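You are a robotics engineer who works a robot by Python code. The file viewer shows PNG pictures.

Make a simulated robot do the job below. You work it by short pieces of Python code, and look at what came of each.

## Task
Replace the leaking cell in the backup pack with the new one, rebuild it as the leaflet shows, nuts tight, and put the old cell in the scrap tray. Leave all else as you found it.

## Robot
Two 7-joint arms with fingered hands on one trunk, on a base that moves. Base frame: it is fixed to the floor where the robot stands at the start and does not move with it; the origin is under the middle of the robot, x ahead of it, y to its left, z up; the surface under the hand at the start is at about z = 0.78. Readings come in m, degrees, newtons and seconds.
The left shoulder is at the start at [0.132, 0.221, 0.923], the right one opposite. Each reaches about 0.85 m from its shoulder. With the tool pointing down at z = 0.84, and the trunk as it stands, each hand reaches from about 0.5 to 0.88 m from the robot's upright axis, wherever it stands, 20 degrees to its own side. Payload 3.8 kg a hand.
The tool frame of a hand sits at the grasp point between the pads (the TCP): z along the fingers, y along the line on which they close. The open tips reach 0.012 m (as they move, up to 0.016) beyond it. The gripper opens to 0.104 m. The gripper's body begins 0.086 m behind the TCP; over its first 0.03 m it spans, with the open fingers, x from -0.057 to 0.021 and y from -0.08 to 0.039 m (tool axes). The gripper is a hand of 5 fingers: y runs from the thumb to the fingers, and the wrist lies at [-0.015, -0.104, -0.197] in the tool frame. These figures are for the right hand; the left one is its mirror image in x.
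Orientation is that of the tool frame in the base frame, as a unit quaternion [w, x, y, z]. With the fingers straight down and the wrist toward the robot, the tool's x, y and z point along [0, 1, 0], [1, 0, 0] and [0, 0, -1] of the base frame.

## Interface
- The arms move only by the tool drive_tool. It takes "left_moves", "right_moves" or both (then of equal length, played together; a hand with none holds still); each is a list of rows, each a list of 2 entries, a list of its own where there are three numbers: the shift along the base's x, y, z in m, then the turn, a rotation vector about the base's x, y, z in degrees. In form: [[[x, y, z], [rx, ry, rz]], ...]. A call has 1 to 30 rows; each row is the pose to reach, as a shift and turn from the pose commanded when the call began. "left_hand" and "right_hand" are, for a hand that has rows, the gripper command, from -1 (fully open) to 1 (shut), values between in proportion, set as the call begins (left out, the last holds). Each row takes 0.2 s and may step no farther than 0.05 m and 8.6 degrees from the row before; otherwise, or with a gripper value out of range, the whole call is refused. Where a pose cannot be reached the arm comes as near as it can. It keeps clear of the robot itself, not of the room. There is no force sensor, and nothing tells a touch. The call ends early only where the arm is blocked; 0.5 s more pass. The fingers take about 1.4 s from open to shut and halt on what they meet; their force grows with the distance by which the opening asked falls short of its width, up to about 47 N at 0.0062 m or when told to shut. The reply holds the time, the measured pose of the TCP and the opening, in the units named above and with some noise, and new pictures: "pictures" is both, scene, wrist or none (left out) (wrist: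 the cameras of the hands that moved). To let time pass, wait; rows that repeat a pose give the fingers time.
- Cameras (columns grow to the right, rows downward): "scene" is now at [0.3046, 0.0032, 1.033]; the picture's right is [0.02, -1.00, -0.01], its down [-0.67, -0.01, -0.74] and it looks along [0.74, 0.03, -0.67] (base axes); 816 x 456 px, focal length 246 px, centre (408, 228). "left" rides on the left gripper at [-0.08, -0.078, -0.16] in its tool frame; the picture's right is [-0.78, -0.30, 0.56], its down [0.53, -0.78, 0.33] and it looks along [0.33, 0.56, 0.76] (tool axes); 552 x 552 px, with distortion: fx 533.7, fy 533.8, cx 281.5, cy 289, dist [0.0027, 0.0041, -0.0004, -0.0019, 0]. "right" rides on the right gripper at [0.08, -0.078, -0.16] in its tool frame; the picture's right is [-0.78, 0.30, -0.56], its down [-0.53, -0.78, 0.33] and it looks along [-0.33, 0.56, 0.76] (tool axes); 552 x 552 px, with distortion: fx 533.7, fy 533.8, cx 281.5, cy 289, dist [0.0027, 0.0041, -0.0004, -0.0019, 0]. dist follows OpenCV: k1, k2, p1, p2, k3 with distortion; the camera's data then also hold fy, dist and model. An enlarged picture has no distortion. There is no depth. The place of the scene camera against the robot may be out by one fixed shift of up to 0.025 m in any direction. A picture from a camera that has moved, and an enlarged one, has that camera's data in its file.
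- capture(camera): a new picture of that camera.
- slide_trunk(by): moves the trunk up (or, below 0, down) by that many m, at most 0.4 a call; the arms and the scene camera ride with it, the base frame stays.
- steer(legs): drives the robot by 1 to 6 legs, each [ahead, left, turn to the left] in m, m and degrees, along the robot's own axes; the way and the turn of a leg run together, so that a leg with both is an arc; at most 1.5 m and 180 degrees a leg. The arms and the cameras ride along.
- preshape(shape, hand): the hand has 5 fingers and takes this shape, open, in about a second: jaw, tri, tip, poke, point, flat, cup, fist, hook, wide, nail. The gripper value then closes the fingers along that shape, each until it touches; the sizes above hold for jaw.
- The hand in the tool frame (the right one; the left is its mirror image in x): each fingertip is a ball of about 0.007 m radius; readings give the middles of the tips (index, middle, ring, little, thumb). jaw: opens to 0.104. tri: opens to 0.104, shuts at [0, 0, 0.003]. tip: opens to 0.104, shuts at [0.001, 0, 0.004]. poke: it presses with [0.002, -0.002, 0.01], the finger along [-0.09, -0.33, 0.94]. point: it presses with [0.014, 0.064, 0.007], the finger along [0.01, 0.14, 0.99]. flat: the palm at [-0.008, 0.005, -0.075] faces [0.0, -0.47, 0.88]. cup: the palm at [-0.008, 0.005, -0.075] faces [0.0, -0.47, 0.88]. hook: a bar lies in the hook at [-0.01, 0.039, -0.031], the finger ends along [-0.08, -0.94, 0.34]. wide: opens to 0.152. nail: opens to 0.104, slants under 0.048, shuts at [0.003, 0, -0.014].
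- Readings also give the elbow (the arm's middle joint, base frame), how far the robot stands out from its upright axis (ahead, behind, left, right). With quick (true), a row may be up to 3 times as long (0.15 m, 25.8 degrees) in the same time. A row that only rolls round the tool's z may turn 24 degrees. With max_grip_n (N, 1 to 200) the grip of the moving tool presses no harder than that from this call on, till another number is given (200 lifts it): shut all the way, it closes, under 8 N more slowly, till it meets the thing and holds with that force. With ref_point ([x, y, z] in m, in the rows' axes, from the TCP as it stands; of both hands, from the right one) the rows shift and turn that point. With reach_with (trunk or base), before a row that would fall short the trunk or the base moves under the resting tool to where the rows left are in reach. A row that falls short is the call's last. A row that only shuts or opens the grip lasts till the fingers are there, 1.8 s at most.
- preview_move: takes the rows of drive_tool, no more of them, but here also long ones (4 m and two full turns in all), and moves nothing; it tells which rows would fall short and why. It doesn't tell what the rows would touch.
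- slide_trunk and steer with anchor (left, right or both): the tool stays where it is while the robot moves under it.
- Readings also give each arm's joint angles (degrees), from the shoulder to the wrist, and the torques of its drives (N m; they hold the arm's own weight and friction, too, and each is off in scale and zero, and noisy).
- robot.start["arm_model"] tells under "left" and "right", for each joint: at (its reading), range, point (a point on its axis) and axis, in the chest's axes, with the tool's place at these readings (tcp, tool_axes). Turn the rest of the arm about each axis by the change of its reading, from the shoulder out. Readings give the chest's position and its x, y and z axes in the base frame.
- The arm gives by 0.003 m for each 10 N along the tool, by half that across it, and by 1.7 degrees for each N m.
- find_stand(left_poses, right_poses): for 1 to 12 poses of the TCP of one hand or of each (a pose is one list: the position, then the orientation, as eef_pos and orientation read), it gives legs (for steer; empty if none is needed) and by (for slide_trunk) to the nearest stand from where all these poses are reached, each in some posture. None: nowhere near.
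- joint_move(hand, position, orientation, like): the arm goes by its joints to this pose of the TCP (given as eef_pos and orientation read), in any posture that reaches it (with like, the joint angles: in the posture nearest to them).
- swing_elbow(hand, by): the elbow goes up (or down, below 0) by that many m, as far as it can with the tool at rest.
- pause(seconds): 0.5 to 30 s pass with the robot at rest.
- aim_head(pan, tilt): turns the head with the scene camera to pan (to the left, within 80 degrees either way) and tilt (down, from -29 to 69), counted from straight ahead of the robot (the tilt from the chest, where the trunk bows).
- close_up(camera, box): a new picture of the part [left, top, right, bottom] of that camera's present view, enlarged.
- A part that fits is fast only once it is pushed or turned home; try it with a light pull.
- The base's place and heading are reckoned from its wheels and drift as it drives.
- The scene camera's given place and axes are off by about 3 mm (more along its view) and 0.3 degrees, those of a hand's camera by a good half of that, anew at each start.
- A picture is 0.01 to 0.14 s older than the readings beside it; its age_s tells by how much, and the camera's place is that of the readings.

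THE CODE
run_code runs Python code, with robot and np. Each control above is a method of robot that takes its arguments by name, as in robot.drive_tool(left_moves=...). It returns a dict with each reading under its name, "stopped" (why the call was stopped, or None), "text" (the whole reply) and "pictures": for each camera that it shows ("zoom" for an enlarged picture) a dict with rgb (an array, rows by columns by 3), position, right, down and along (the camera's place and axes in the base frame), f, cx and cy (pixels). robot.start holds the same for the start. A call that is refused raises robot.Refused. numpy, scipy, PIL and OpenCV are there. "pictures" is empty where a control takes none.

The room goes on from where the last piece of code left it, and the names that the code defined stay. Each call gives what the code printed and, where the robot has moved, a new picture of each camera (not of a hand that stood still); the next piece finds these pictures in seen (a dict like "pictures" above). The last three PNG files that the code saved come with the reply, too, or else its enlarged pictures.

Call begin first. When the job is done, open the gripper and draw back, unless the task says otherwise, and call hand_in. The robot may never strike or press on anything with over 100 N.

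Request:
begin()

```text
The code runs in /workdir/runs/start0.
clock: 0.0
left_eef_pos: [0.4417, 0.3355, 1.1061]
left_orientation: [0.001, 0.707, 0.707, 0.0]
left_width: 0.1038
left_shape: jaw
left_fingertips: [[-0.006, 0.0584, 0.0033], [0.0107, 0.0589, 0.0037], [0.0281, 0.0601, -0.0002], [0.0433, 0.0567, -0.0189], [-0.0001, -0.059, 0.002]]
left_joint angles: [165.6, 68.8, -75.7, 98.5, 99.2, -115.2, 32.3]
left_joint torques: [7.2, -6.83, 4.49, -1.63, -0.41, 0.68, -0.22]
left_elbow: [0.2081, 0.4816, 1.0303]
right_eef_pos: [0.4851, -0.0539, 1.116]
right_orientation: [0.0, 0.707, 0.707, 0.001]
right_width: 0.1036
right_shape: jaw
right_fingertips: [[0.0055, 0.0587, 0.0037], [-0.0109, 0.0594, 0.0038], [-0.0279, 0.0597, 0.0012], [-0.0428, 0.0575, -0.0196], [0.0004, -0.0591, 0.0022]]
right_joint angles: [155.0, 25.4, -65.9, 88.2, -88.6, 115.2, -116.4]
right_joint torques: [12.06, -0.32, 5.85, -1.73, -0.59, -0.27, -0.02]
right_elbow: [0.3386, -0.3219, 1.1047]
trunk travel left (down, up): [-0.04, 0.417]
robot x, y, heading: [-0.0002, -0.0031, 0.2]
stands out: [0.56, 0.316, 0.551, 0.398]
chest position: [0.0961, -0.0002, 0.94]
chest axes: [[0.9006, 0.0, -0.4346], [0.0, 1.0, -0.0001], [0.4346, 0.0001, 0.9006]]
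head pan, tilt: [1.5, 16.6]
at 0 s; pictures: scene, right, left
```

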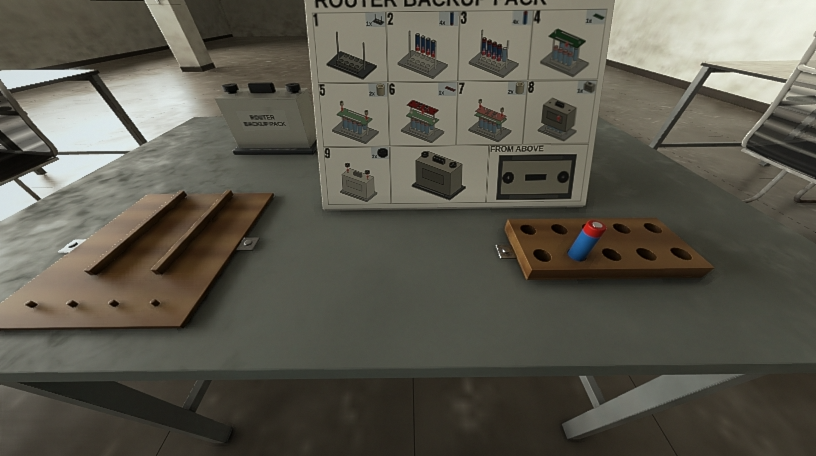

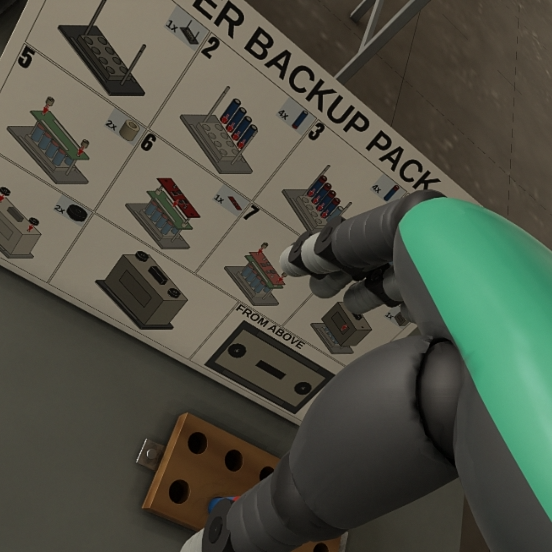

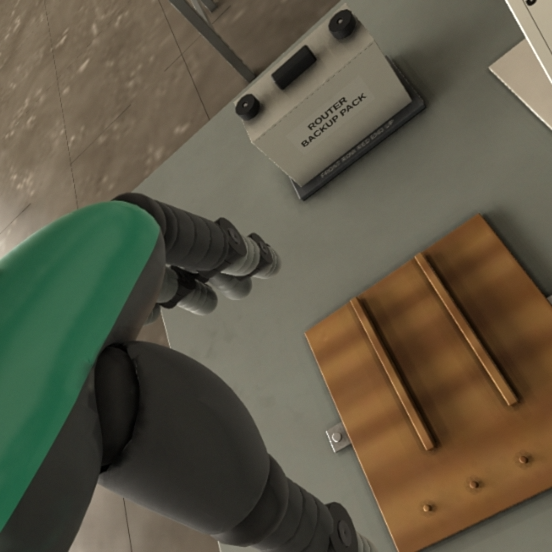

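```python
from PIL import Image
print(robot.start.keys())
print(robot.start['text'][:3000] if 'text' in robot.start else '')
def save(p,name):
    Image.fromarray(np.asarray(p['rgb']).astype(np.uint8)).save(name)
r=robot.close_up(camera='scene',box=[305,0,465,150]); save(r['pictures']['zoom'],'a.png'); print(r['text'])
r=robot.close_up(camera='scene',box=[450,0,610,150]); save(r['pictures']['zoom'],'b.png')
r=robot.close_up(camera='scene',box=[315,135,600,215]); save(r['pictures']['zoom'],'c.png')
print({k:v for k,v in r['pictures']['zoom'].items() if k!='rgb'})
```

```text
dict_keys(['stopped', 'text', 'clock', 'left_eef_pos', 'left_orientation', 'left_width', 'left_shape', 'left_fingertips', 'left_joint angles', 'left_joint torques', 'left_elbow', 'right_eef_pos', 'right_orientation', 'right_width', 'right_shape', 'right_fingertips', 'right_joint angles', 'right_joint torques', 'right_elbow', 'trunk travel left (down, up)', 'robot x, y, heading', 'stands out', 'chest position', 'chest axes', 'head pan, tilt', 'pictures', 'arm_model'])
clock: 0.0
left_eef_pos: [0.4417, 0.3355, 1.1061]
left_orientation: [0.001, 0.707, 0.707, 0.0]
left_width: 0.1038
left_shape: jaw
left_fingertips: [[-0.006, 0.0584, 0.0033], [0.0107, 0.0589, 0.0037], [0.0281, 0.0601, -0.0002], [0.0433, 0.0567, -0.0189], [-0.0001, -0.059, 0.002]]
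left_joint angles: [165.6, 68.8, -75.7, 98.5, 99.2, -115.2, 32.3]
left_joint torques: [7.2, -6.83, 4.49, -1.63, -0.41, 0.68, -0.22]
left_elbow: [0.2081, 0.4816, 1.0303]
right_eef_pos: [0.4851, -0.0539, 1.116]
right_orientation: [0.0, 0.707, 0.707, 0.001]
right_width: 0.1036
right_shape: jaw
right_fingertips: [[0.0055, 0.0587, 0.0037], [-0.0109, 0.0594, 0.0038], [-0.0279, 0.0597, 0.0012], [-0.0428, 0.0575, -0.0196], [0.0004, -0.0591, 0.0022]]
right_joint angles: [155.0, 25.4, -65.9, 88.2, -88.6, 115.2, -116.4]
right_joint torques: [12.06, -0.32, 5.85, -1.73, -0.59, -0.27, -0.02]
right_elbow: [0.3386, -0.3219, 1.1047]
trunk travel left (down, up): [-0.04, 0.417]
robot x, y, heading: [-0.0002, -0.0031, 0.2]
stands out: [0.56, 0.316, 0.551, 0.398]
chest position: [0.0961, -0.0002, 0.94]
chest axes: [[0.9006, 0.0, -0.4346], [0.0, 1.0, -0.0001], [0.4346, 0.0001, 0.9006]]
head pan, tilt: [1.5, 16.6]
3.04 times; it has an f, cx and cy of its own
{'position': array([0.3046, 0.0032, 1.033 ]), 'right': array([ 0.0237, -0.9997, -0.0114]), 'down': array([-0.6733, -0.0076, -0.7393]), 'along': array([ 0.739 ,  0.0252, -0.6732]), 'f': 704.6, 'cx': 266.3, 'cy': 379.7, 'age_s': 0.024}
at 0 s; pictures: a.png, b.png, c.png
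```

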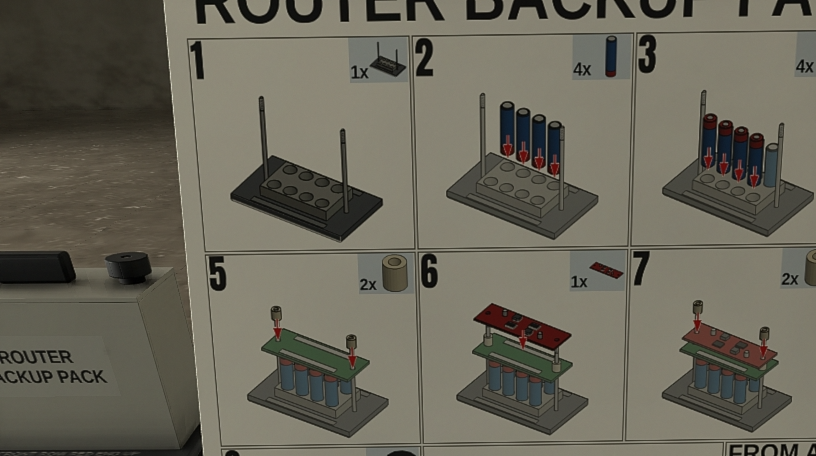

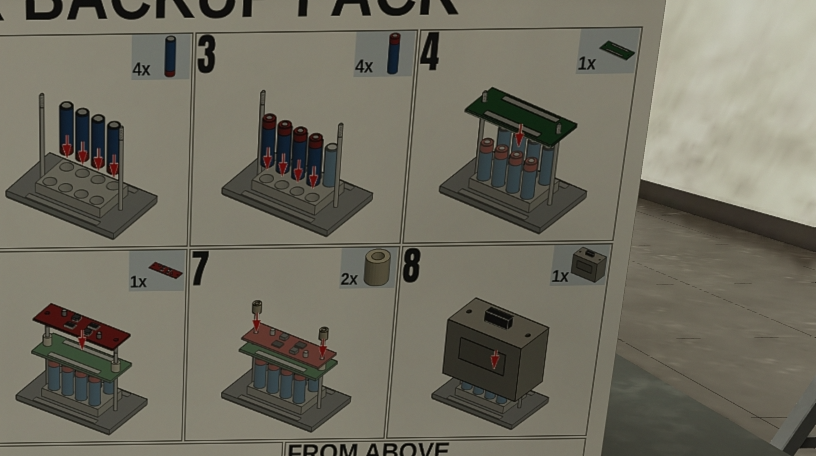

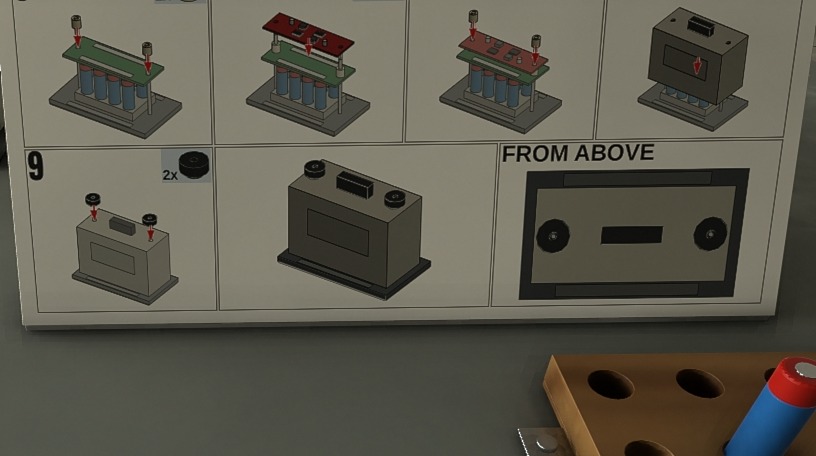

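```python
r=robot.close_up(camera='left',box=[220,0,440,220]); save(r['pictures']['zoom'],'a.png')
r=robot.aim_head(pan=35,tilt=10); save(r['pictures']['scene'],'b.png')
r=robot.aim_head(pan=-40,tilt=10); save(r['pictures']['scene'],'c.png')
r=robot.aim_head(pan=0,tilt=0);
import json
print(robot.start['arm_model'])
```

```text
{'left': {'at': [165.55, 68.84, -75.66, 98.47, 99.18, -115.17, 32.29], 'range': [[-66.0, 170.0], [-23.0, 147.0], [-147.0, 147.0], [2.0, 144.0], [-164.0, 164.0], [-115.0, 115.0], [-172.0, 172.0]], 'point': [[0.0396, 0.152, 0.0001], [0.0396, 0.221, 0.0001], [0.0474, 0.3027, 0.0308], [0.0654, 0.483, 0.13], [0.065, 0.458, 0.2361], [0.0589, 0.3502, 0.4312], [0.1077, 0.3502, 0.4061]], 'axis': [[0.0, -1.0, -0.0001], [-0.9685, -0.0001, 0.2492], [-0.0899, -0.9325, -0.3497], [0.9958, -0.0893, -0.0178], [0.0277, 0.4834, -0.875], [-0.2445, -0.8454, -0.4748], [-0.889, 0.0, 0.4579]], 'slides': [False, False, False, False, False, False, False], 'tcp': [0.2386, 0.3352, 0.299], 'tool_axes': [[-0.0001, 1.0, -0.0001], [0.9007, 0.0001, 0.4344], [0.4344, 0.0, -0.9007]]}, 'right': {'at': [155.04, 25.36, -65.86, 88.19, -88.55, 115.16, -116.39], 'range': [[-66.0, 170.0], [-23.0, 147.0], [-147.0, 147.0], [2.0, 144.0], [-164.0, 164.0], [-115.0, 115.0], [-172.0, 172.0]], 'point': [[0.0396, -0.1522, 0.0001], [0.0396, -0.2212, 0.0001], [0.073, -0.2587, 0.0719], [0.1448, -0.3219, 0.255], [0.1359, -0.2502, 0.3367], [0.0926, -0.0694, 0.4599], [0.1415, -0.0694, 0.4347]], 'axis': [[0.0, -1.0, -0.0001], [0.9067, 0.0001, -0.4217], [0.3811, -0.4283, 0.8194], [-0.9013, -0.3696, 0.226], [-0.1939, 0.8107, 0.5524], [-0.41, 0.4446, -0.7964], [0.8891, 0.0, -0.4577]], 'slides': [False, False, False, False, False, False, False], 'tcp': [0.2724, -0.0544, 0.3276], 'tool_axes': [[0.0, 1.0, 0.0001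], [0.9006, -0.0001, 0.4346], [0.4346, 0.0001, -0.9006]]}}
at 5 s; pictures: scene, a.png, b.png, c.png
```

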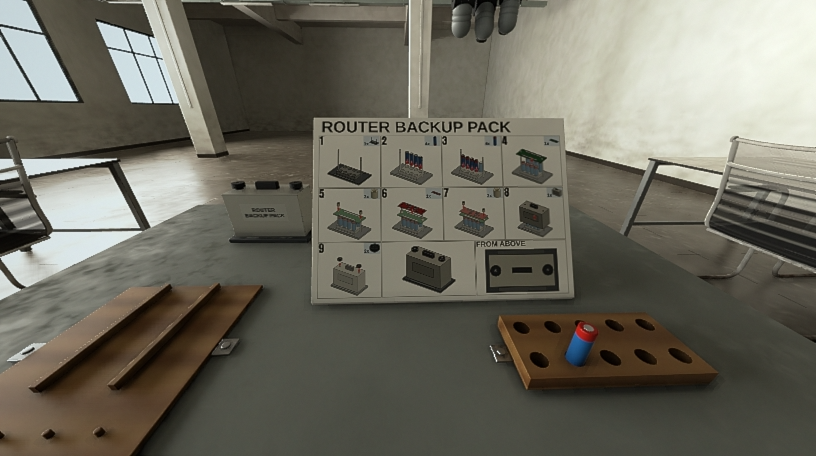

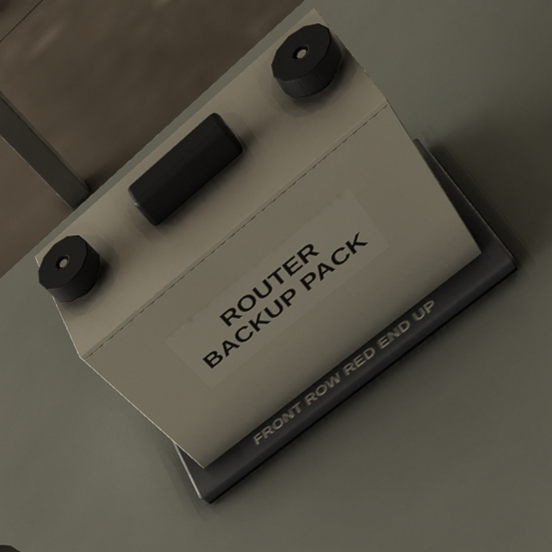

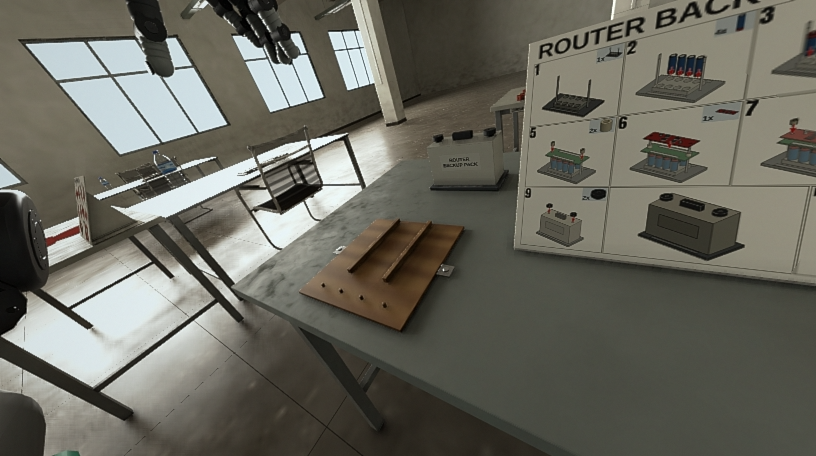

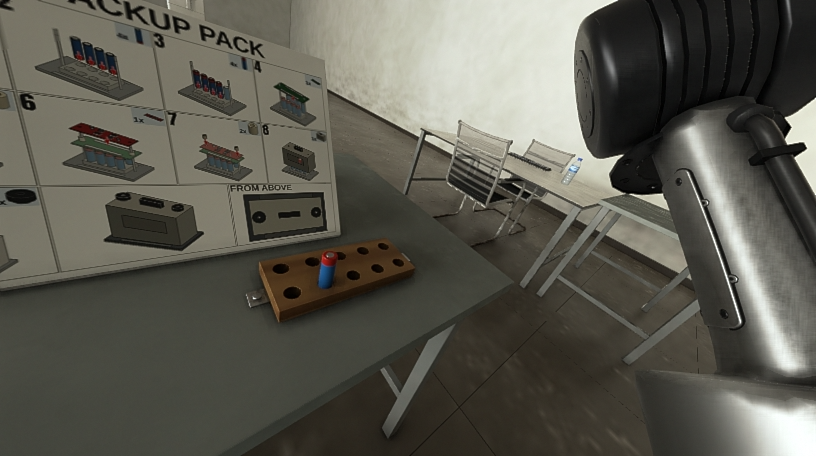

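```python
r=robot.aim_head(pan=70,tilt=0); save(r['pictures']['scene'],'a.png')
p=r['pictures']['scene']; print({k:v for k,v in p.items() if k!='rgb'})
r=robot.aim_head(pan=-75,tilt=0); save(r['pictures']['scene'],'b.png')
r=robot.aim_head(pan=35,tilt=10)
r=robot.close_up(camera='scene',box=[30,140,230,260]); save(r['pictures']['zoom'],'c.png')
```

```text
{'position': array([0.2492, 0.1081, 1.0972]), 'right': array([ 0.8458, -0.3436, -0.4081]), 'down': array([-4.348e-01, -6.000e-04, -9.005e-01]), 'along': array([ 0.3092,  0.9391, -0.1499]), 'f': 246.1, 'cx': 408.0, 'cy': 228.0, 'age_s': 0.023}
at 12 s; pictures: scene, a.png, b.png, c.png
```

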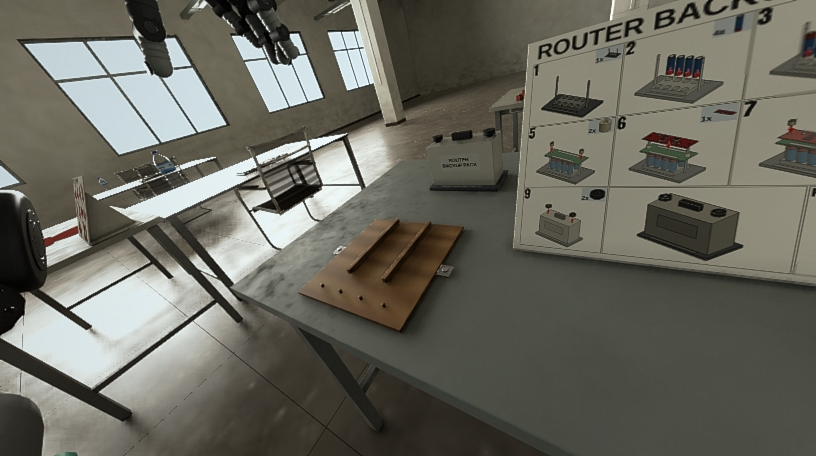

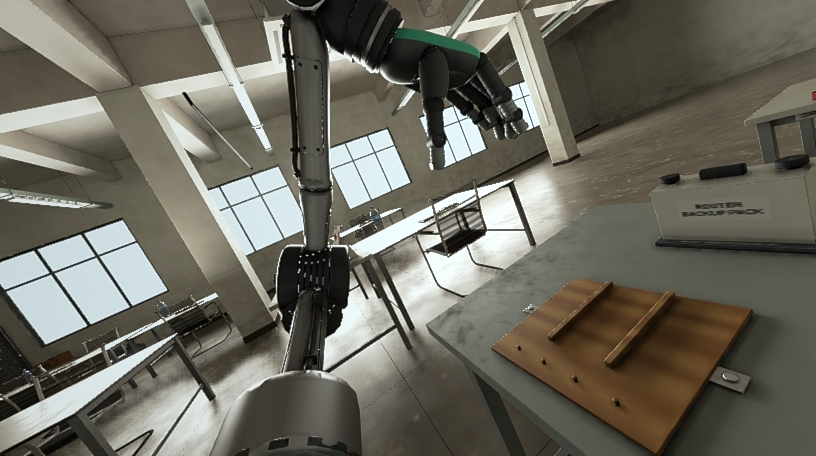

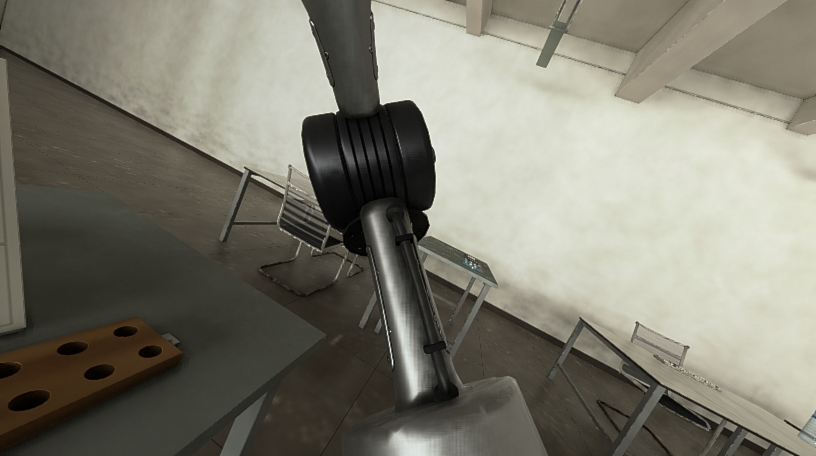

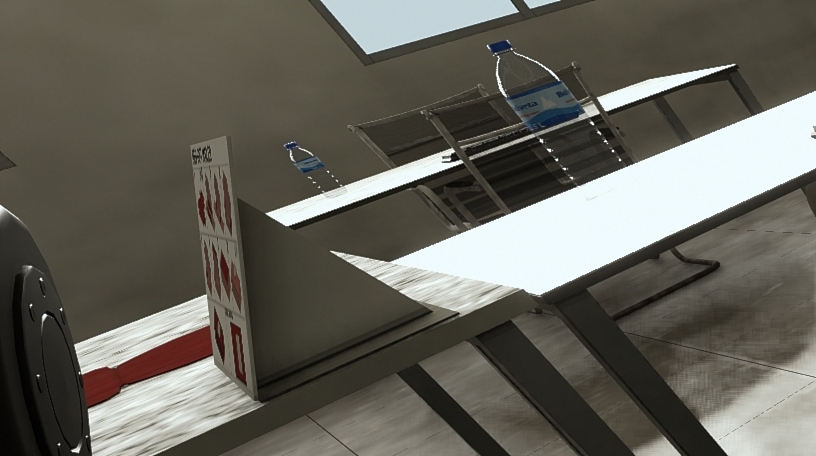

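```python
r=robot.slide_trunk(by=0.35); print(r['text'])
r=robot.aim_head(pan=0,tilt=35); save(r['pictures']['scene'],'a.png')
p=r['pictures']['scene']; print({k:v for k,v in p.items() if k!='rgb'})
```

```text
clock: 16.3
left_eef_pos: [0.4417, 0.3357, 1.4527]
left_orientation: [0.001, 0.707, 0.708, 0.002]
left_width: 0.1038
left_shape: jaw
left_fingertips: [[-0.006, 0.0584, 0.0033], [0.0107, 0.0589, 0.0037], [0.0281, 0.0601, -0.0002], [0.0433, 0.0567, -0.0189], [-0.0001, -0.059, 0.002]]
left_joint angles: [105.5, 57.1, -47.5, 89.6, 76.7, -112.8, 25.2]
left_joint torques: [12.3, -2.25, 5.13, 0.04, -0.38, 0.65, -0.26]
left_elbow: [0.1802, 0.4536, 1.3815]
right_eef_pos: [0.4857, -0.0534, 1.4649]
right_orientation: [-0.001, 0.706, 0.708, -0.002]
right_width: 0.1036
right_shape: jaw
right_fingertips: [[0.0055, 0.0587, 0.0037], [-0.0109, 0.0594, 0.0038], [-0.0279, 0.0597, 0.0012], [-0.0428, 0.0575, -0.0196], [0.0004, -0.0591, 0.0022]]
right_joint angles: [124.4, 22.2, -75.3, 75.5, -96.4, 102.3, -128.0]
right_joint torques: [15.99, -0.43, 6.94, -1.14, -0.55, -0.32, -0.03]
right_elbow: [0.2446, -0.3047, 1.481]
trunk travel left (down, up): [-0.39, 0.067]
robot x, y, heading: [-0.0002, -0.0031, 0.2]
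stands out: [0.561, 0.316, 0.53, 0.38]
chest position: [-0.025, 0.0009, 1.317]
chest axes: [[0.9999, 0.0, -0.0145], [0.0, 1.0, -0.0002], [0.0145, 0.0002, 0.9999]]
head pan, tilt: [35.0, 9.9]
{'position': array([1.1470e-01, 2.0000e-04, 1.4525e+00]), 'right': array([ 7.e-04, -1.e+00,  0.e+00]), 'down': array([-5.849e-01, -4.000e-04, -8.111e-01]), 'along': array([ 8.111e-01,  5.000e-04, -5.849e-01]), 'f': 246.1, 'cx': 408.0, 'cy': 228.0, 'age_s': 0.02}
at 18 s; pictures: scene, right, left, a.png
```

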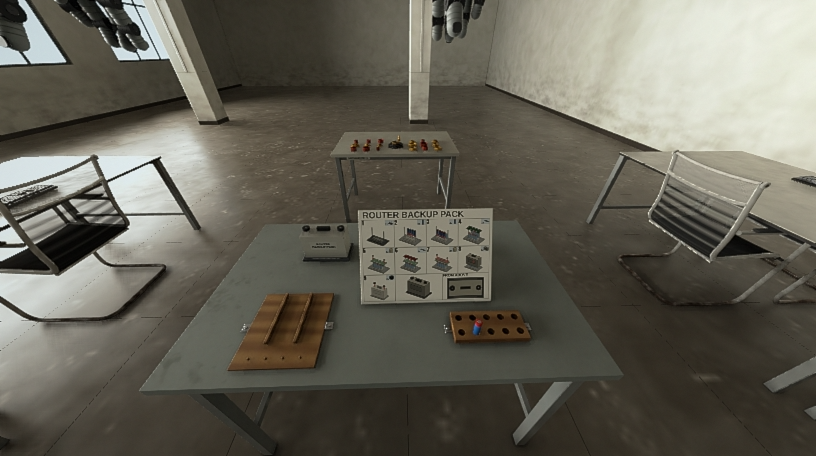

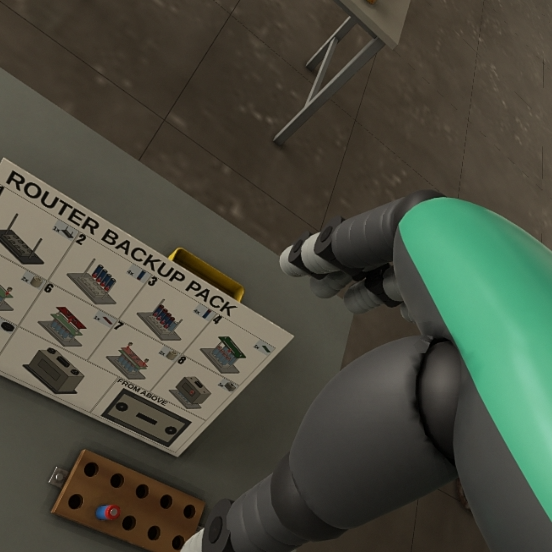

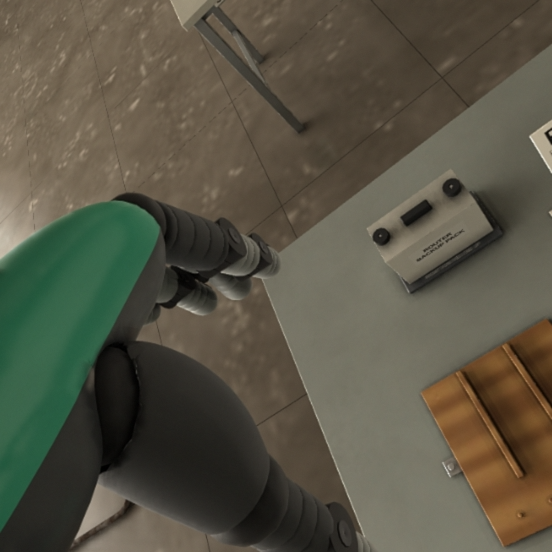

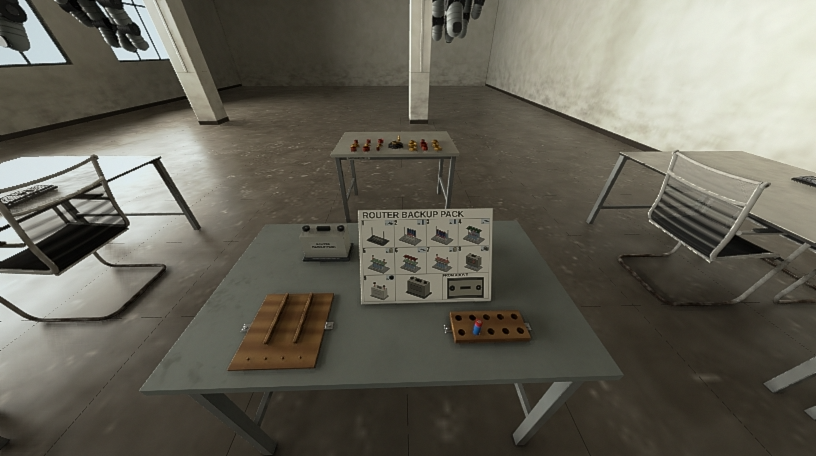

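```python
import cv2
from scipy.spatial.transform import Rotation as Rot
np.set_printoptions(precision=4,suppress=True,linewidth=150)
def ray(p,u,v):
    fx=p['f']; fy=p.get('fy',fx)
    if p.get('dist') is not None:
        K=np.array([[fx,0,p['cx']],[0,fy,p['cy']],[0,0,1.]])
        x,y=cv2.undistortPoints(np.array([[[u,v]]],float),K,np.array(p['dist'],float))[0,0]
    else:
        x=(u-p['cx'])/fx; y=(v-p['cy'])/fy
    d=np.array(p['right'])*x+np.array(p['down'])*y+np.array(p['along'])
    return np.array(p['position'],float), d/np.linalg.norm(d)
def onz(p,u,v,z):
    o,d=ray(p,u,v); return o+d*(z-o[2])/d[2]
def tri(*obs):
    A=np.zeros((3,3)); b=np.zeros(3); R=[]
    for p,u,v in obs:
        o,d=ray(p,u,v); M=np.eye(3)-np.outer(d,d); A+=M; b+=M@o; R.append((o,M))
    x=np.linalg.solve(A,b)
    return x,[round(float(np.linalg.norm(M@(x-o)))*1000,1) for o,M in R]
def proj(p,X):
    X=np.atleast_2d(np.array(X,float))-np.array(p['position'])
    c=np.stack([X@np.array(p['right']),X@np.array(p['down']),X@np.array(p['along'])],1)
    fx=p['f']; fy=p.get('fy',fx)
    if p.get('dist') is not None:
        K=np.array([[fx,0,p['cx']],[0,fy,p['cy']],[0,0,1.]])
        return cv2.projectPoints(c,np.zeros(3),np.zeros(3),K,np.array(p['dist'],float))[0][:,0]
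    return np.stack([c[:,0]/c[:,2]*fx+p['cx'],c[:,1]/c[:,2]*fy+p['cy']],1)
P={}
P['s0']=robot.start['pictures']['scene'];P['l0']=robot.start['pictures']['left'];P['r0']=robot.start['pictures']['right']
P['s1']=seen['scene'];P['l1']=seen['left'];P['r1']=seen['right']
print({k:v for k,v in P['l0'].items() if k!='rgb'})
print('nutL',tri((P['l0'],246,104),(P['l1'],380,235),(P['s0'],230,85),(P['s1'],306,227)))
print('nutR',tri((P['l0'],342,21),(P['l1'],452,185),(P['s0'],294,85),(P['s1'],340,226)))
print('base corner FL',tri((P['l0'],303,199),(P['l1'],411,293),(P['s0'],233,154),(P['s1'],302,262)))
print('board BL',tri((P['l0'],305,332),(P['l1'],420,391),(P['s0'],143,194),(P['s1'],267,294)))
print('board BR',tri((P['l0'],479,214),(P['s0'],273,194),(P['s1'],334,293)))
print('cell top',tri((P['r1'],113,513),(P['s0'],597,225),(P['s1'],478,321)))
for n,(u,v) in dict(FL=(140,391),FR=(623,376),BL=(265,224),BR=(518,221),leafL=(360,304),leafR=(492,302)).items(): print(n,onz(P['s1'],u,v,0.78))
print('leaf topR',tri((P['r1'],293,336),(P['s1'],494,208)))
print('tray',onz(P['r1'],178,250,0.80),onz(P['r1'],243,290,0.80))
```

```text
{'position': array([0.365 , 0.2559, 1.266 ]), 'right': array([-0.2962, -0.7758, -0.5571]), 'down': array([-0.7769,  0.535 , -0.3321]), 'along': array([ 0.5556,  0.3344, -0.7612]), 'f': 533.7, 'cx': 281.5, 'cy': 289.0, 'fy': 533.8, 'dist': array([ 0.0027,  0.0041, -0.0004, -0.0019,  0.    ]), 'model': 'radial', 'age_s': 0.051}
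nutL (array([0.8539, 0.3747, 0.9181]), [5.2, 0.8, 1.3, 5.9])
nutR (array([0.8553, 0.2467, 0.9186]), [5.9, 2.1, 3.1, 9.4])
base corner FL (array([0.7995, 0.3976, 0.7983]), [4.6, 3.2, 2.1, 6.6])
board BL (array([0.64  , 0.4568, 0.8043]), [5.4, 3.6, 3.5, 5.3])
board BR (array([0.6474, 0.2433, 0.7993]), [2.0, 2.2, 3.7])
cell top (array([ 0.5051, -0.1932,  0.8585]), [6.8, 2.6, 5.0])
FL [0.3682 0.653  0.78  ]
FR [ 0.4031 -0.5473  0.78  ]
BL [1.0795 0.6843 0.78  ]
BR [ 1.1059 -0.5342  0.78  ]
leafL [0.6221 0.1575 0.78  ]
leafR [ 0.6303 -0.2765  0.78  ]
leaf topR (array([ 0.7637, -0.2639,  1.0604]), [0.4, 0.4])
tray [ 0.9469 -0.1171  0.8   ] [ 0.9531 -0.263   0.8   ]
at 18 s; pictures: none, as the robot has not moved
```

```python
import time
r=robot.aim_head(pan=0,tilt=69); P['s2']=r['pictures']['scene']
r=robot.close_up(camera='right',box=[130,200,300,370]); save(r['pictures']['zoom'],'a.png')
print(robot.find_stand(left_poses=[[0.855,0.375,0.92,0,0.7071,0.7071,0],[0.855,0.31,1.06,0,0.7071,0.7071,0],[0.45,0.35,0.81,0,0.7071,0.7071,0]])['text'])
print(robot.find_stand(left_poses=[[0.855,0.375,0.92,0,0.7071,0.7071,0],[0.855,0.31,1.06,0,0.7071,0.7071,0]],right_poses=[[0.855,0.245,0.92,0,0.7071,0.7071,0]])['text'])
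```

```text
legs: [[0.225, -0.075, 0.0], [0.0, 0.0, -15.0]]
by: -0.3
legs: [[0.225, 0.225, 0.0]]
by: -0.3
at 19 s; pictures: scene, a.png
```

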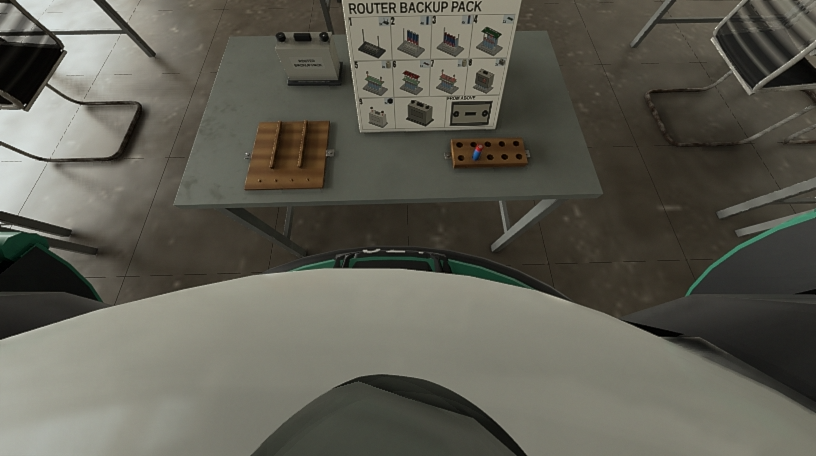

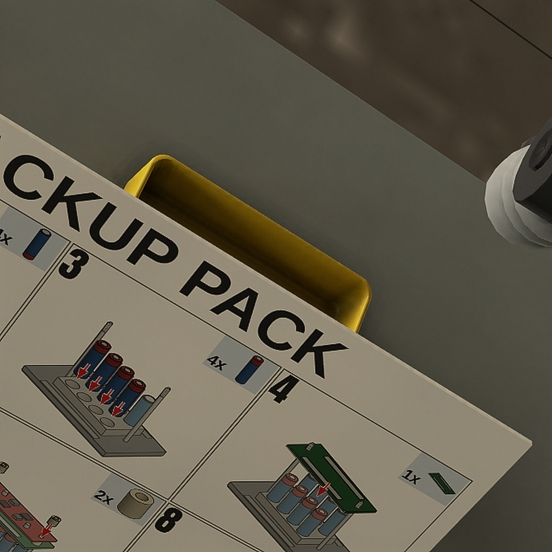

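```python
S={}
def upd(r):
    for k,v in r.items():
        if k not in('pictures','text'): S[k]=v
    if r.get('stopped'): print('STOPPED:',r['stopped'])
    return r
R0=Rot.from_matrix(np.array([[0,1,0],[1,0,0],[0,0,-1.]]).T)
def RY(yaw=0,pitch=0,roll=0):
    # yaw about base z; pitch>0: fingers swing forward (about the hand's own sideways axis); roll about the closing line
    return Rot.from_euler('z',yaw,degrees=True)*Rot.from_euler('y',-pitch,degrees=True)*Rot.from_euler('x',roll,degrees=True)*R0
def q2R(q): return Rot.from_quat([q[1],q[2],q[3],q[0]])
def R2q(R):
    x,y,z,w=R.as_quat(); return [float(w),float(x),float(y),float(z)]
def pose(h): return np.array(S[h+'_eef_pos'],float), q2R(S[h+'_orientation'])
def ypr(R):
    e=(R*R0.inv()).as_euler('ZYX',degrees=True); return np.array([e[0],-e[1],e[2]])
def show(h):
    p,R=pose(h); print(h,'pos',p,'ypr',ypr(R).round(1),'w',S[h+'_width'],S[h+'_shape'],'q',S[h+'_joint angles'],'elbow',S[h+'_elbow'])
def mkrows(dp,rv,step=0.03,astep=7,n=None):
    n=n or max(1,int(np.ceil(max(np.linalg.norm(dp)/step,np.linalg.norm(rv)/astep)-1e-9)))
    return [[(np.array(dp)*i/n).tolist(),(np.array(rv)*i/n).tolist()] for i in range(1,n+1)]
def rel(h,dp=(0,0,0),rv=(0,0,0),grip=None,step=0.03,astep=7,hold=0,**kw):
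    dp=np.array(dp,float); rv=np.array(rv,float)
    n=max(1,int(np.ceil(max(np.linalg.norm(dp)/step,np.linalg.norm(rv)/astep)-1e-9)))
    k=int(np.ceil(n/(30-hold)))
    for j in range(k):
        rows=mkrows(dp/k,rv/k,step,astep); rows+= [rows[-1]]*hold
        a={h+'_moves':rows[:30]}
        if grip is not None: a[h+'_hand']=float(grip)
        r=upd(robot.drive_tool(**a,**kw))
        if r.get('stopped'): break
    return r
def go(h,pos=None,R=None,fix=0,**kw):
    p,Rc=pose(h)
    pos=p if pos is None else np.array(pos,float); R=Rc if R is None else R
    r=rel(h,pos-p,(R*Rc.inv()).as_rotvec(degrees=True),**kw)
    for i in range(fix):
        if r.get('stopped'): break
        p,Rc=pose(h); e=pos-p; a=(R*Rc.inv()).as_rotvec(degrees=True)
        if np.linalg.norm(e)<0.0003 and np.linalg.norm(a)<0.25: break
        r=rel(h,e,a)
    return r
def prev(h,wps):
    p,Rc=pose(h)
    rows=[[(np.array(w[0])-p).tolist(),(w[1]*Rc.inv()).as_rotvec(degrees=True).tolist()] for w in wps]
    r=robot.preview_move(**{h+'_moves':rows}); return r['text']
def cap(c): return robot.capture(camera=c)['pictures'][c]
def zoom(c,box): return robot.close_up(camera=c,box=[int(round(b)) for b in box])['pictures']['zoom']
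for n,(u,v) in dict(chairL1=(165,267),chairL2=(140,315),chairR1=(618,257),chairR2=(690,305),legR=(765,385),legFL=(273,452),legFR=(517,444),deskL=(198,229),deskR=(588,222),far1=(347,220),far2=(447,220)).items(): print(n,onz(P['s1'],u,v,0.0))
for n,(u,v) in dict(l1=(97,251),l2=(70,233),r1=(719,214),legFL=(306,254),legFR=(492,249)).items(): print(n,onz(P['s2'],u,v,0.0))
r=upd(robot.slide_trunk(by=-0.3)); print(r['text'])
r=upd(robot.aim_head(pan=15,tilt=20))
print(prev('left',[([0.855,0.31,1.0],RY(0)),([0.855,0.31,0.915],RY(0))]))
```

```text
chairL1 [1.5759 2.0114 0.    ]
chairL2 [1.1205 1.8155 0.    ]
chairR1 [ 1.7002 -1.8203  0.    ]
chairR2 [ 1.2039 -1.9837  0.    ]
legR [ 0.6931 -1.9109  0.    ]
legFL [0.4202 0.6025 0.    ]
legFR [ 0.4485 -0.4957  0.    ]
deskL [2.1103 2.1086 0.    ]
deskR [ 2.2374 -1.8784  0.    ]
far1 [2.273  0.6461 0.    ]
far2 [ 2.2737 -0.4106  0.    ]
l1 [0.4505 1.8264 0.    ]
l2 [0.5623 2.039  0.    ]
r1 [ 0.69   -1.9315  0.    ]
legFL [0.4331 0.5966 0.    ]
legFR [ 0.4641 -0.4945  0.    ]
clock: 23.4
left_eef_pos: [0.4397, 0.3343, 1.1573]
left_orientation: [0.0, 0.706, 0.708, 0.002]
left_width: 0.1038
left_shape: jaw
left_fingertips: [[-0.006, 0.0584, 0.0033], [0.0107, 0.0589, 0.0037], [0.0281, 0.0601, -0.0002], [0.0433, 0.0567, -0.0189], [-0.0001, -0.059, 0.002]]
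left_joint angles: [144.8, 67.8, -62.8, 99.1, 93.3, -115.3, 31.9]
left_joint torques: [7.77, -4.63, 4.56, -1.06, -0.39, 0.77, -0.22]
left_elbow: [0.2063, 0.4809, 1.08]
right_eef_pos: [0.4829, -0.0542, 1.169]
right_orientation: [0.001, 0.706, 0.708, 0.0]
right_width: 0.1036
right_shape: jaw
right_fingertips: [[0.0055, 0.0587, 0.0037], [-0.0109, 0.0594, 0.0038], [-0.0279, 0.0597, 0.0012], [-0.0428, 0.0575, -0.0196], [0.0004, -0.0591, 0.0022]]
right_joint angles: [143.0, 24.4, -63.0, 88.2, -94.6, 115.2, -118.1]
right_joint torques: [12.64, 0.25, 5.84, -1.03, -0.62, -0.35, -0.03]
right_elbow: [0.3288, -0.3188, 1.1565]
trunk travel left (down, up): [-0.09, 0.367]
robot x, y, heading: [-0.0004, -0.0031, 0.2]
stands out: [0.559, 0.316, 0.553, 0.395]
chest position: [0.0663, -0.0001, 1.0064]
chest axes: [[0.9418, 0.0, -0.3361], [-0.0001, 1.0, -0.0001], [0.3361, 0.0001, 0.9418]]
head pan, tilt: [0.0, 68.6]
left hand would fall short: row 1, 2 (row 1: the arm is stretched; short by 0.084 m and 0.0 degrees; no clear posture reaches the last pose from here; it does with the base 0.1 m ahead and 0.0 to the left; it does with the tool turned by [0.0, -30.0, 0.0] degrees about the base axes; with reach_with the robot looks for a place from which the rows are in reach)
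left fingertips at the last pose, as now bent (base frame): [[0.914, 0.304, 0.912], [0.915, 0.321, 0.91], [0.916, 0.338, 0.914], [0.913, 0.353, 0.933], [0.797, 0.311, 0.913]]
at 25 s; pictures: scene, right, left
```

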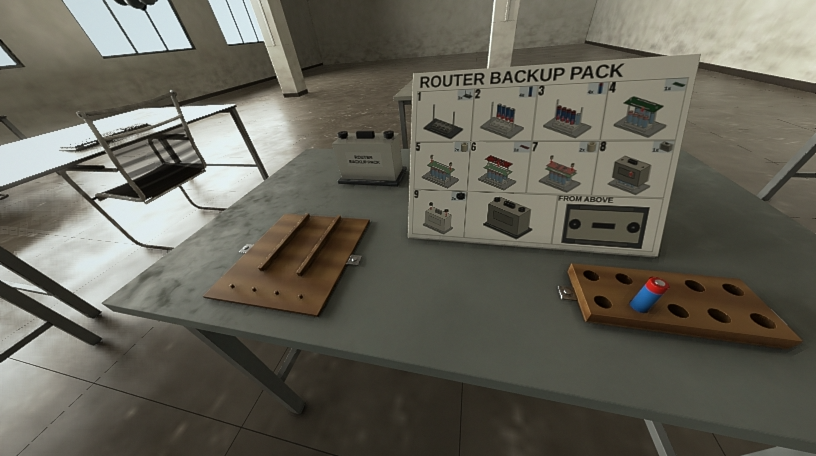

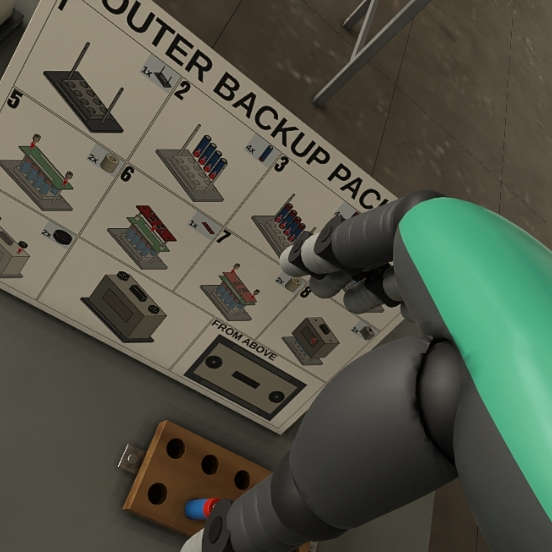

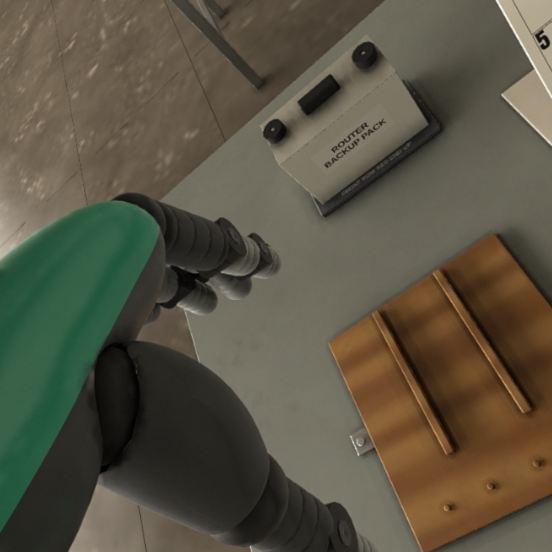

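```python
AM=robot.start['arm_model']
def fk(h,q,chest=None):
    m=AM[h]; Rm=np.eye(3); t=np.zeros(3); pts=[];axs=[]
    for i in range(7):
        a=np.array(m['axis'][i]); a=a/np.linalg.norm(a); p=np.array(m['point'][i])
        pts.append(Rm@p+t); axs.append(Rm@a)
        th=np.radians(q[i]-m['at'][i]); K=np.array([[0,-a[2],a[1]],[a[2],0,-a[0]],[-a[1],a[0],0]])
        Ri=np.eye(3)+np.sin(th)*K+(1-np.cos(th))*K@K
        t=t+Rm@(p-Ri@p); Rm=Rm@Ri
    cp,ca=chest or (np.array(S['chest position']),np.array(S['chest axes']).T)
    return cp+ca@(Rm@np.array(m['tcp'])+t), ca@Rm@np.array(m['tool_axes']).T, np.array([cp+ca@x for x in pts]), np.array([ca@x for x in axs])
for h in('left','right'):
    p,R,pts,_=fk(h,S[h+'_joint angles']); print(p,S[h+'_eef_pos'],'\n',R,'\n',pts)
def ik(h,pos,R,q0,chest=None,it=60):
    q=np.array(q0,float); rg=np.array(AM[h]['range']); Rt=R.as_matrix(); mid=rg.mean(1); half=(rg[:,1]-rg[:,0])/2
    for k in range(it):
        p,Rm,pts,ax=fk(h,q,chest)
        e=np.r_[pos-p,0.3*Rot.from_matrix(Rt@Rm.T).as_rotvec()]
        if np.linalg.norm(e)<2e-4: return q,True
        J=np.vstack([np.cross(ax,p-pts).T,0.3*ax.T])
        act=np.ones(7)
        for _ in range(3):
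            Ja=J*act; dq=Ja.T@np.linalg.solve(Ja@Ja.T+1e-4*np.eye(6),e); dq=np.degrees(dq)
            bad=((q<=rg[:,0]+1e-6)&(dq<0))|((q>=rg[:,1]-1e-6)&(dq>0))
            if not bad.any(): break
            act[bad]=0
        dq*=min(1,15/np.abs(dq).max()); q=np.clip(q+dq,rg[:,0],rg[:,1])
    return q,False
def yawrange(h,pos,chest=None,pitch=0):
    q0,ok=ik(h,np.array(pos),RY(0,pitch),S[h+'_joint angles'],chest,150)
    if not ok: return None
    out=[]
    for s in(-1,1):
        q=q0; y=0
        while abs(y)<200:
            q2,ok=ik(h,np.array(pos),RY(y+s*10,pitch),q,chest,30)
            if not ok: break
            q=q2;y+=s*10
        out.append(y)
    return out
for x in(0.5,0.55,0.6,0.65,0.7):
    print(x,[(y,yawrange('left',[x,y,0.915])) for y in(-0.05,0.05,0.15,0.3)])
```

```text
[0.4403 0.3364 1.1559] [0.4405, 0.3348, 1.1562] 
 [[-0.0019  1.      0.0011]
 [ 1.      0.0019  0.003 ]
 [ 0.003   0.0011 -1.    ]] 
 [[0.1049 0.1531 0.9914]
 [0.1049 0.2221 0.9914]
 [0.132  0.3032 1.0105]
 [0.2075 0.4826 1.0799]
 [0.2559 0.4576 1.1743]
 [0.3356 0.3506 1.353 ]
 [0.3687 0.3508 1.3092]]
[ 0.4831 -0.0526  1.1664] [0.4838, -0.0546, 1.1663] 
 [[-0.0019  1.     -0.0003]
 [ 1.      0.0018 -0.0022]
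 [-0.0022 -0.0003 -1.    ]] 
 [[ 0.1049 -0.1511  0.9915]
 [ 0.1049 -0.2201  0.9915]
 [ 0.1717 -0.2563  1.0352]
 [ 0.3292 -0.3167  1.1544]
 [ 0.3604 -0.2457  1.2311]
 [ 0.3788 -0.0673  1.3637]
 [ 0.4118 -0.0674  1.3198]]
0.5 [(-0.05, [-190, 120]), (0.05, [-200, 130]), (0.15, [-200, 130]), (0.3, [-190, 140])]
0.55 [(-0.05, [-160, 90]), (0.05, [-170, 130]), (0.15, [-200, 140]), (0.3, [-160, 150])]
0.6 [(-0.05, [-130, 80]), (0.05, [-140, 110]), (0.15, [-150, 130]), (0.3, [-130, 140])]
0.65 [(-0.05, [-100, 60]), (0.05, [-110, 90]), (0.15, [-120, 110]), (0.3, [-100, 120])]
0.7 [(-0.05, [-70, 40]), (0.05, [-80, 70]), (0.15, [-90, 90]), (0.3, [-70, 100])]
at 25 s; pictures: none, as the robot has not moved
```

```python
go('right',[0.50,-0.35,1.17],RY(0)); show('right')
r=upd(robot.steer(legs=[[0.16,0.05,0]])); print(S['robot x, y, heading'],S['stands out'],S['clock'])
go('left',[0.76,0.33,1.05],RY(0)); show('left')
upd(robot.aim_head(pan=30,tilt=10))
```

```text
right pos [ 0.5    -0.35    1.1708] ypr [ 0.2 -0.   0. ] w 0.1036 jaw q [148.2, 60.7, -70.1, 84.8, -91.3, 110.8, -156.2] elbow [0.2305, -0.4618, 1.0992]
[0.1568, 0.0499, -0.7] [0.579, 0.352, 0.552, 0.53] 29.3
left pos [0.7566 0.3296 1.0498] ypr [ 0.3  0.1 -0.1] w 0.1038 jaw q [130.5, 57.4, -72.0, 92.6, 81.0, -94.2, 33.9] elbow [0.4309, 0.4996, 1.0583]
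at 32 s; pictures: scene, right, left
```

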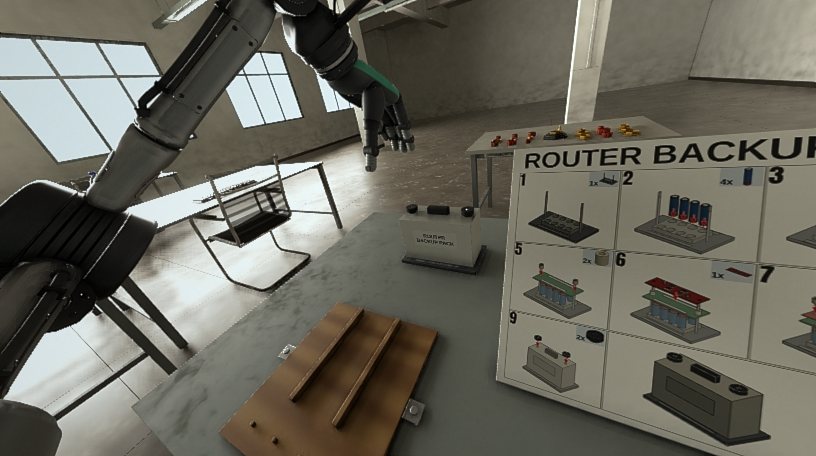

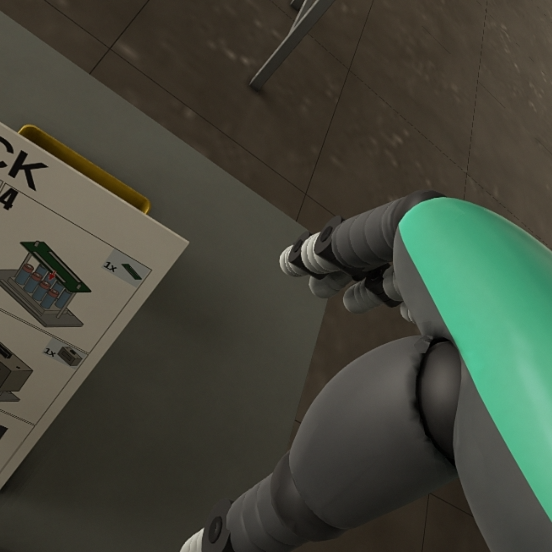

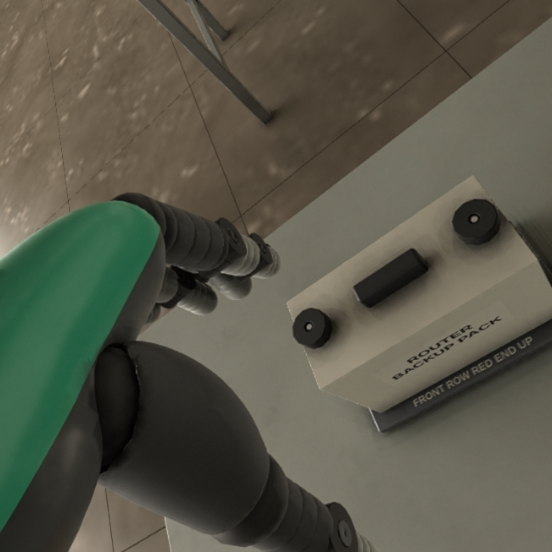

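```python
for i in range(4):
    r=robot.capture(camera='left'); p=r['pictures']['left']; print(p['position'],p['along'],r.get('left_eef_pos'),r.get('left_orientation'))
def zat(c,X,half,p=None):
    p=p or cap(c); u,v=proj(p,X)[0]; H,W=p['rgb'].shape[:2]
    hx=half; hy=half*H/W
    if not(0<u<W and 0<v<H): return None
    u=np.clip(u,hx,W-hx); v=np.clip(v,hy,H-hy)
    return zoom(c,[u-hx,v-hy,u+hx,v+hy])
def mont(ps,name,cols=3,size=None,labels=None):
    ims=[np.ascontiguousarray(np.asarray(p['rgb'] if isinstance(p,dict) else p)).astype(np.uint8) for p in ps]
    if size: ims=[cv2.resize(i,(size,int(size*i.shape[0]/i.shape[1])),interpolation=cv2.INTER_AREA) for i in ims]
    H=max(i.shape[0] for i in ims); W=max(i.shape[1] for i in ims); rows=(len(ims)+cols-1)//cols
    M=np.zeros((rows*H,min(cols,len(ims))*W,3),np.uint8)
    for k,i in enumerate(ims): M[k//cols*H:k//cols*H+i.shape[0],k%cols*W:k%cols*W+i.shape[1]]=i
    Image.fromarray(M).save(name)
nutL=np.array([0.855,0.375,0.917]); nutR=np.array([0.857,0.247,0.917])
V=[]
for pos,R in [([0.76,0.33,1.05],RY(0)),([0.82,0.36,1.03],RY(0)),([0.78,0.33,1.05],RY(-35)),([0.82,0.28,1.06],RY(-70)),([0.80,0.39,1.03],RY(35)),([0.80,0.35,1.0],RY(0,20))]:
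    go('left',pos,R); p=cap('left'); V.append((p,zat('left',nutL,46,p),zat('left',nutR,46,p))); show('left')
mont([v[0] for v in V],'a.png')
mont([z for v in V for z in v[1:] if z is not None],'b.png',cols=4,size=276)
```

```text
[0.6784 0.2514 1.21  ] [ 0.5581  0.335  -0.7591] None None
[0.6784 0.2514 1.21  ] [ 0.5581  0.335  -0.7591] None None
[0.6784 0.2514 1.21  ] [ 0.5581  0.335  -0.7591] None None
[0.6784 0.2514 1.21  ] [ 0.5581  0.335  -0.7591] None None
left pos [0.7597 0.3299 1.0519] ypr [-0.2  0.1  0.2] w 0.1038 jaw q [130.5, 56.7, -72.1, 91.6, 80.8, -94.2, 33.0] elbow [0.4327, 0.4972, 1.0576]
left pos [0.8199 0.3595 1.0285] ypr [ 0.3 -0.3  0.3] w 0.1038 jaw q [127.7, 51.9, -74.5, 77.3, 78.2, -88.0, 24.4] elbow [0.4563, 0.4822, 1.0584]
left pos [0.7807 0.33   1.0511] ypr [-35.2   0.2  -0.1] w 0.1038 jaw q [123.9, 52.9, -66.1, 75.5, 96.5, -89.5, -8.4] elbow [0.4518, 0.4851, 1.0515]
left pos [0.8203 0.281  1.0613] ypr [-70.    0.2  -0.2] w 0.1038 jaw q [127.4, 28.0, -62.9, 35.8, 103.1, -102.6, -50.7] elbow [0.514, 0.3839, 1.0866]
left pos [0.7985 0.3883 1.0297] ypr [35.1 -0.3  0.3] w 0.1038 jaw q [130.2, 51.5, -79.4, 82.2, 65.1, -101.1, 57.7] elbow [0.4517, 0.4806, 1.068]
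left pos [0.8007 0.3504 0.999 ] ypr [ 0.  20.3 -0.1] w 0.1038 jaw q [119.1, 70.8, -74.5, 107.8, 65.0, -66.6, 40.3] elbow [0.383, 0.5344, 1.0197]
at 43 s; pictures: scene, left, a.png, b.png
```

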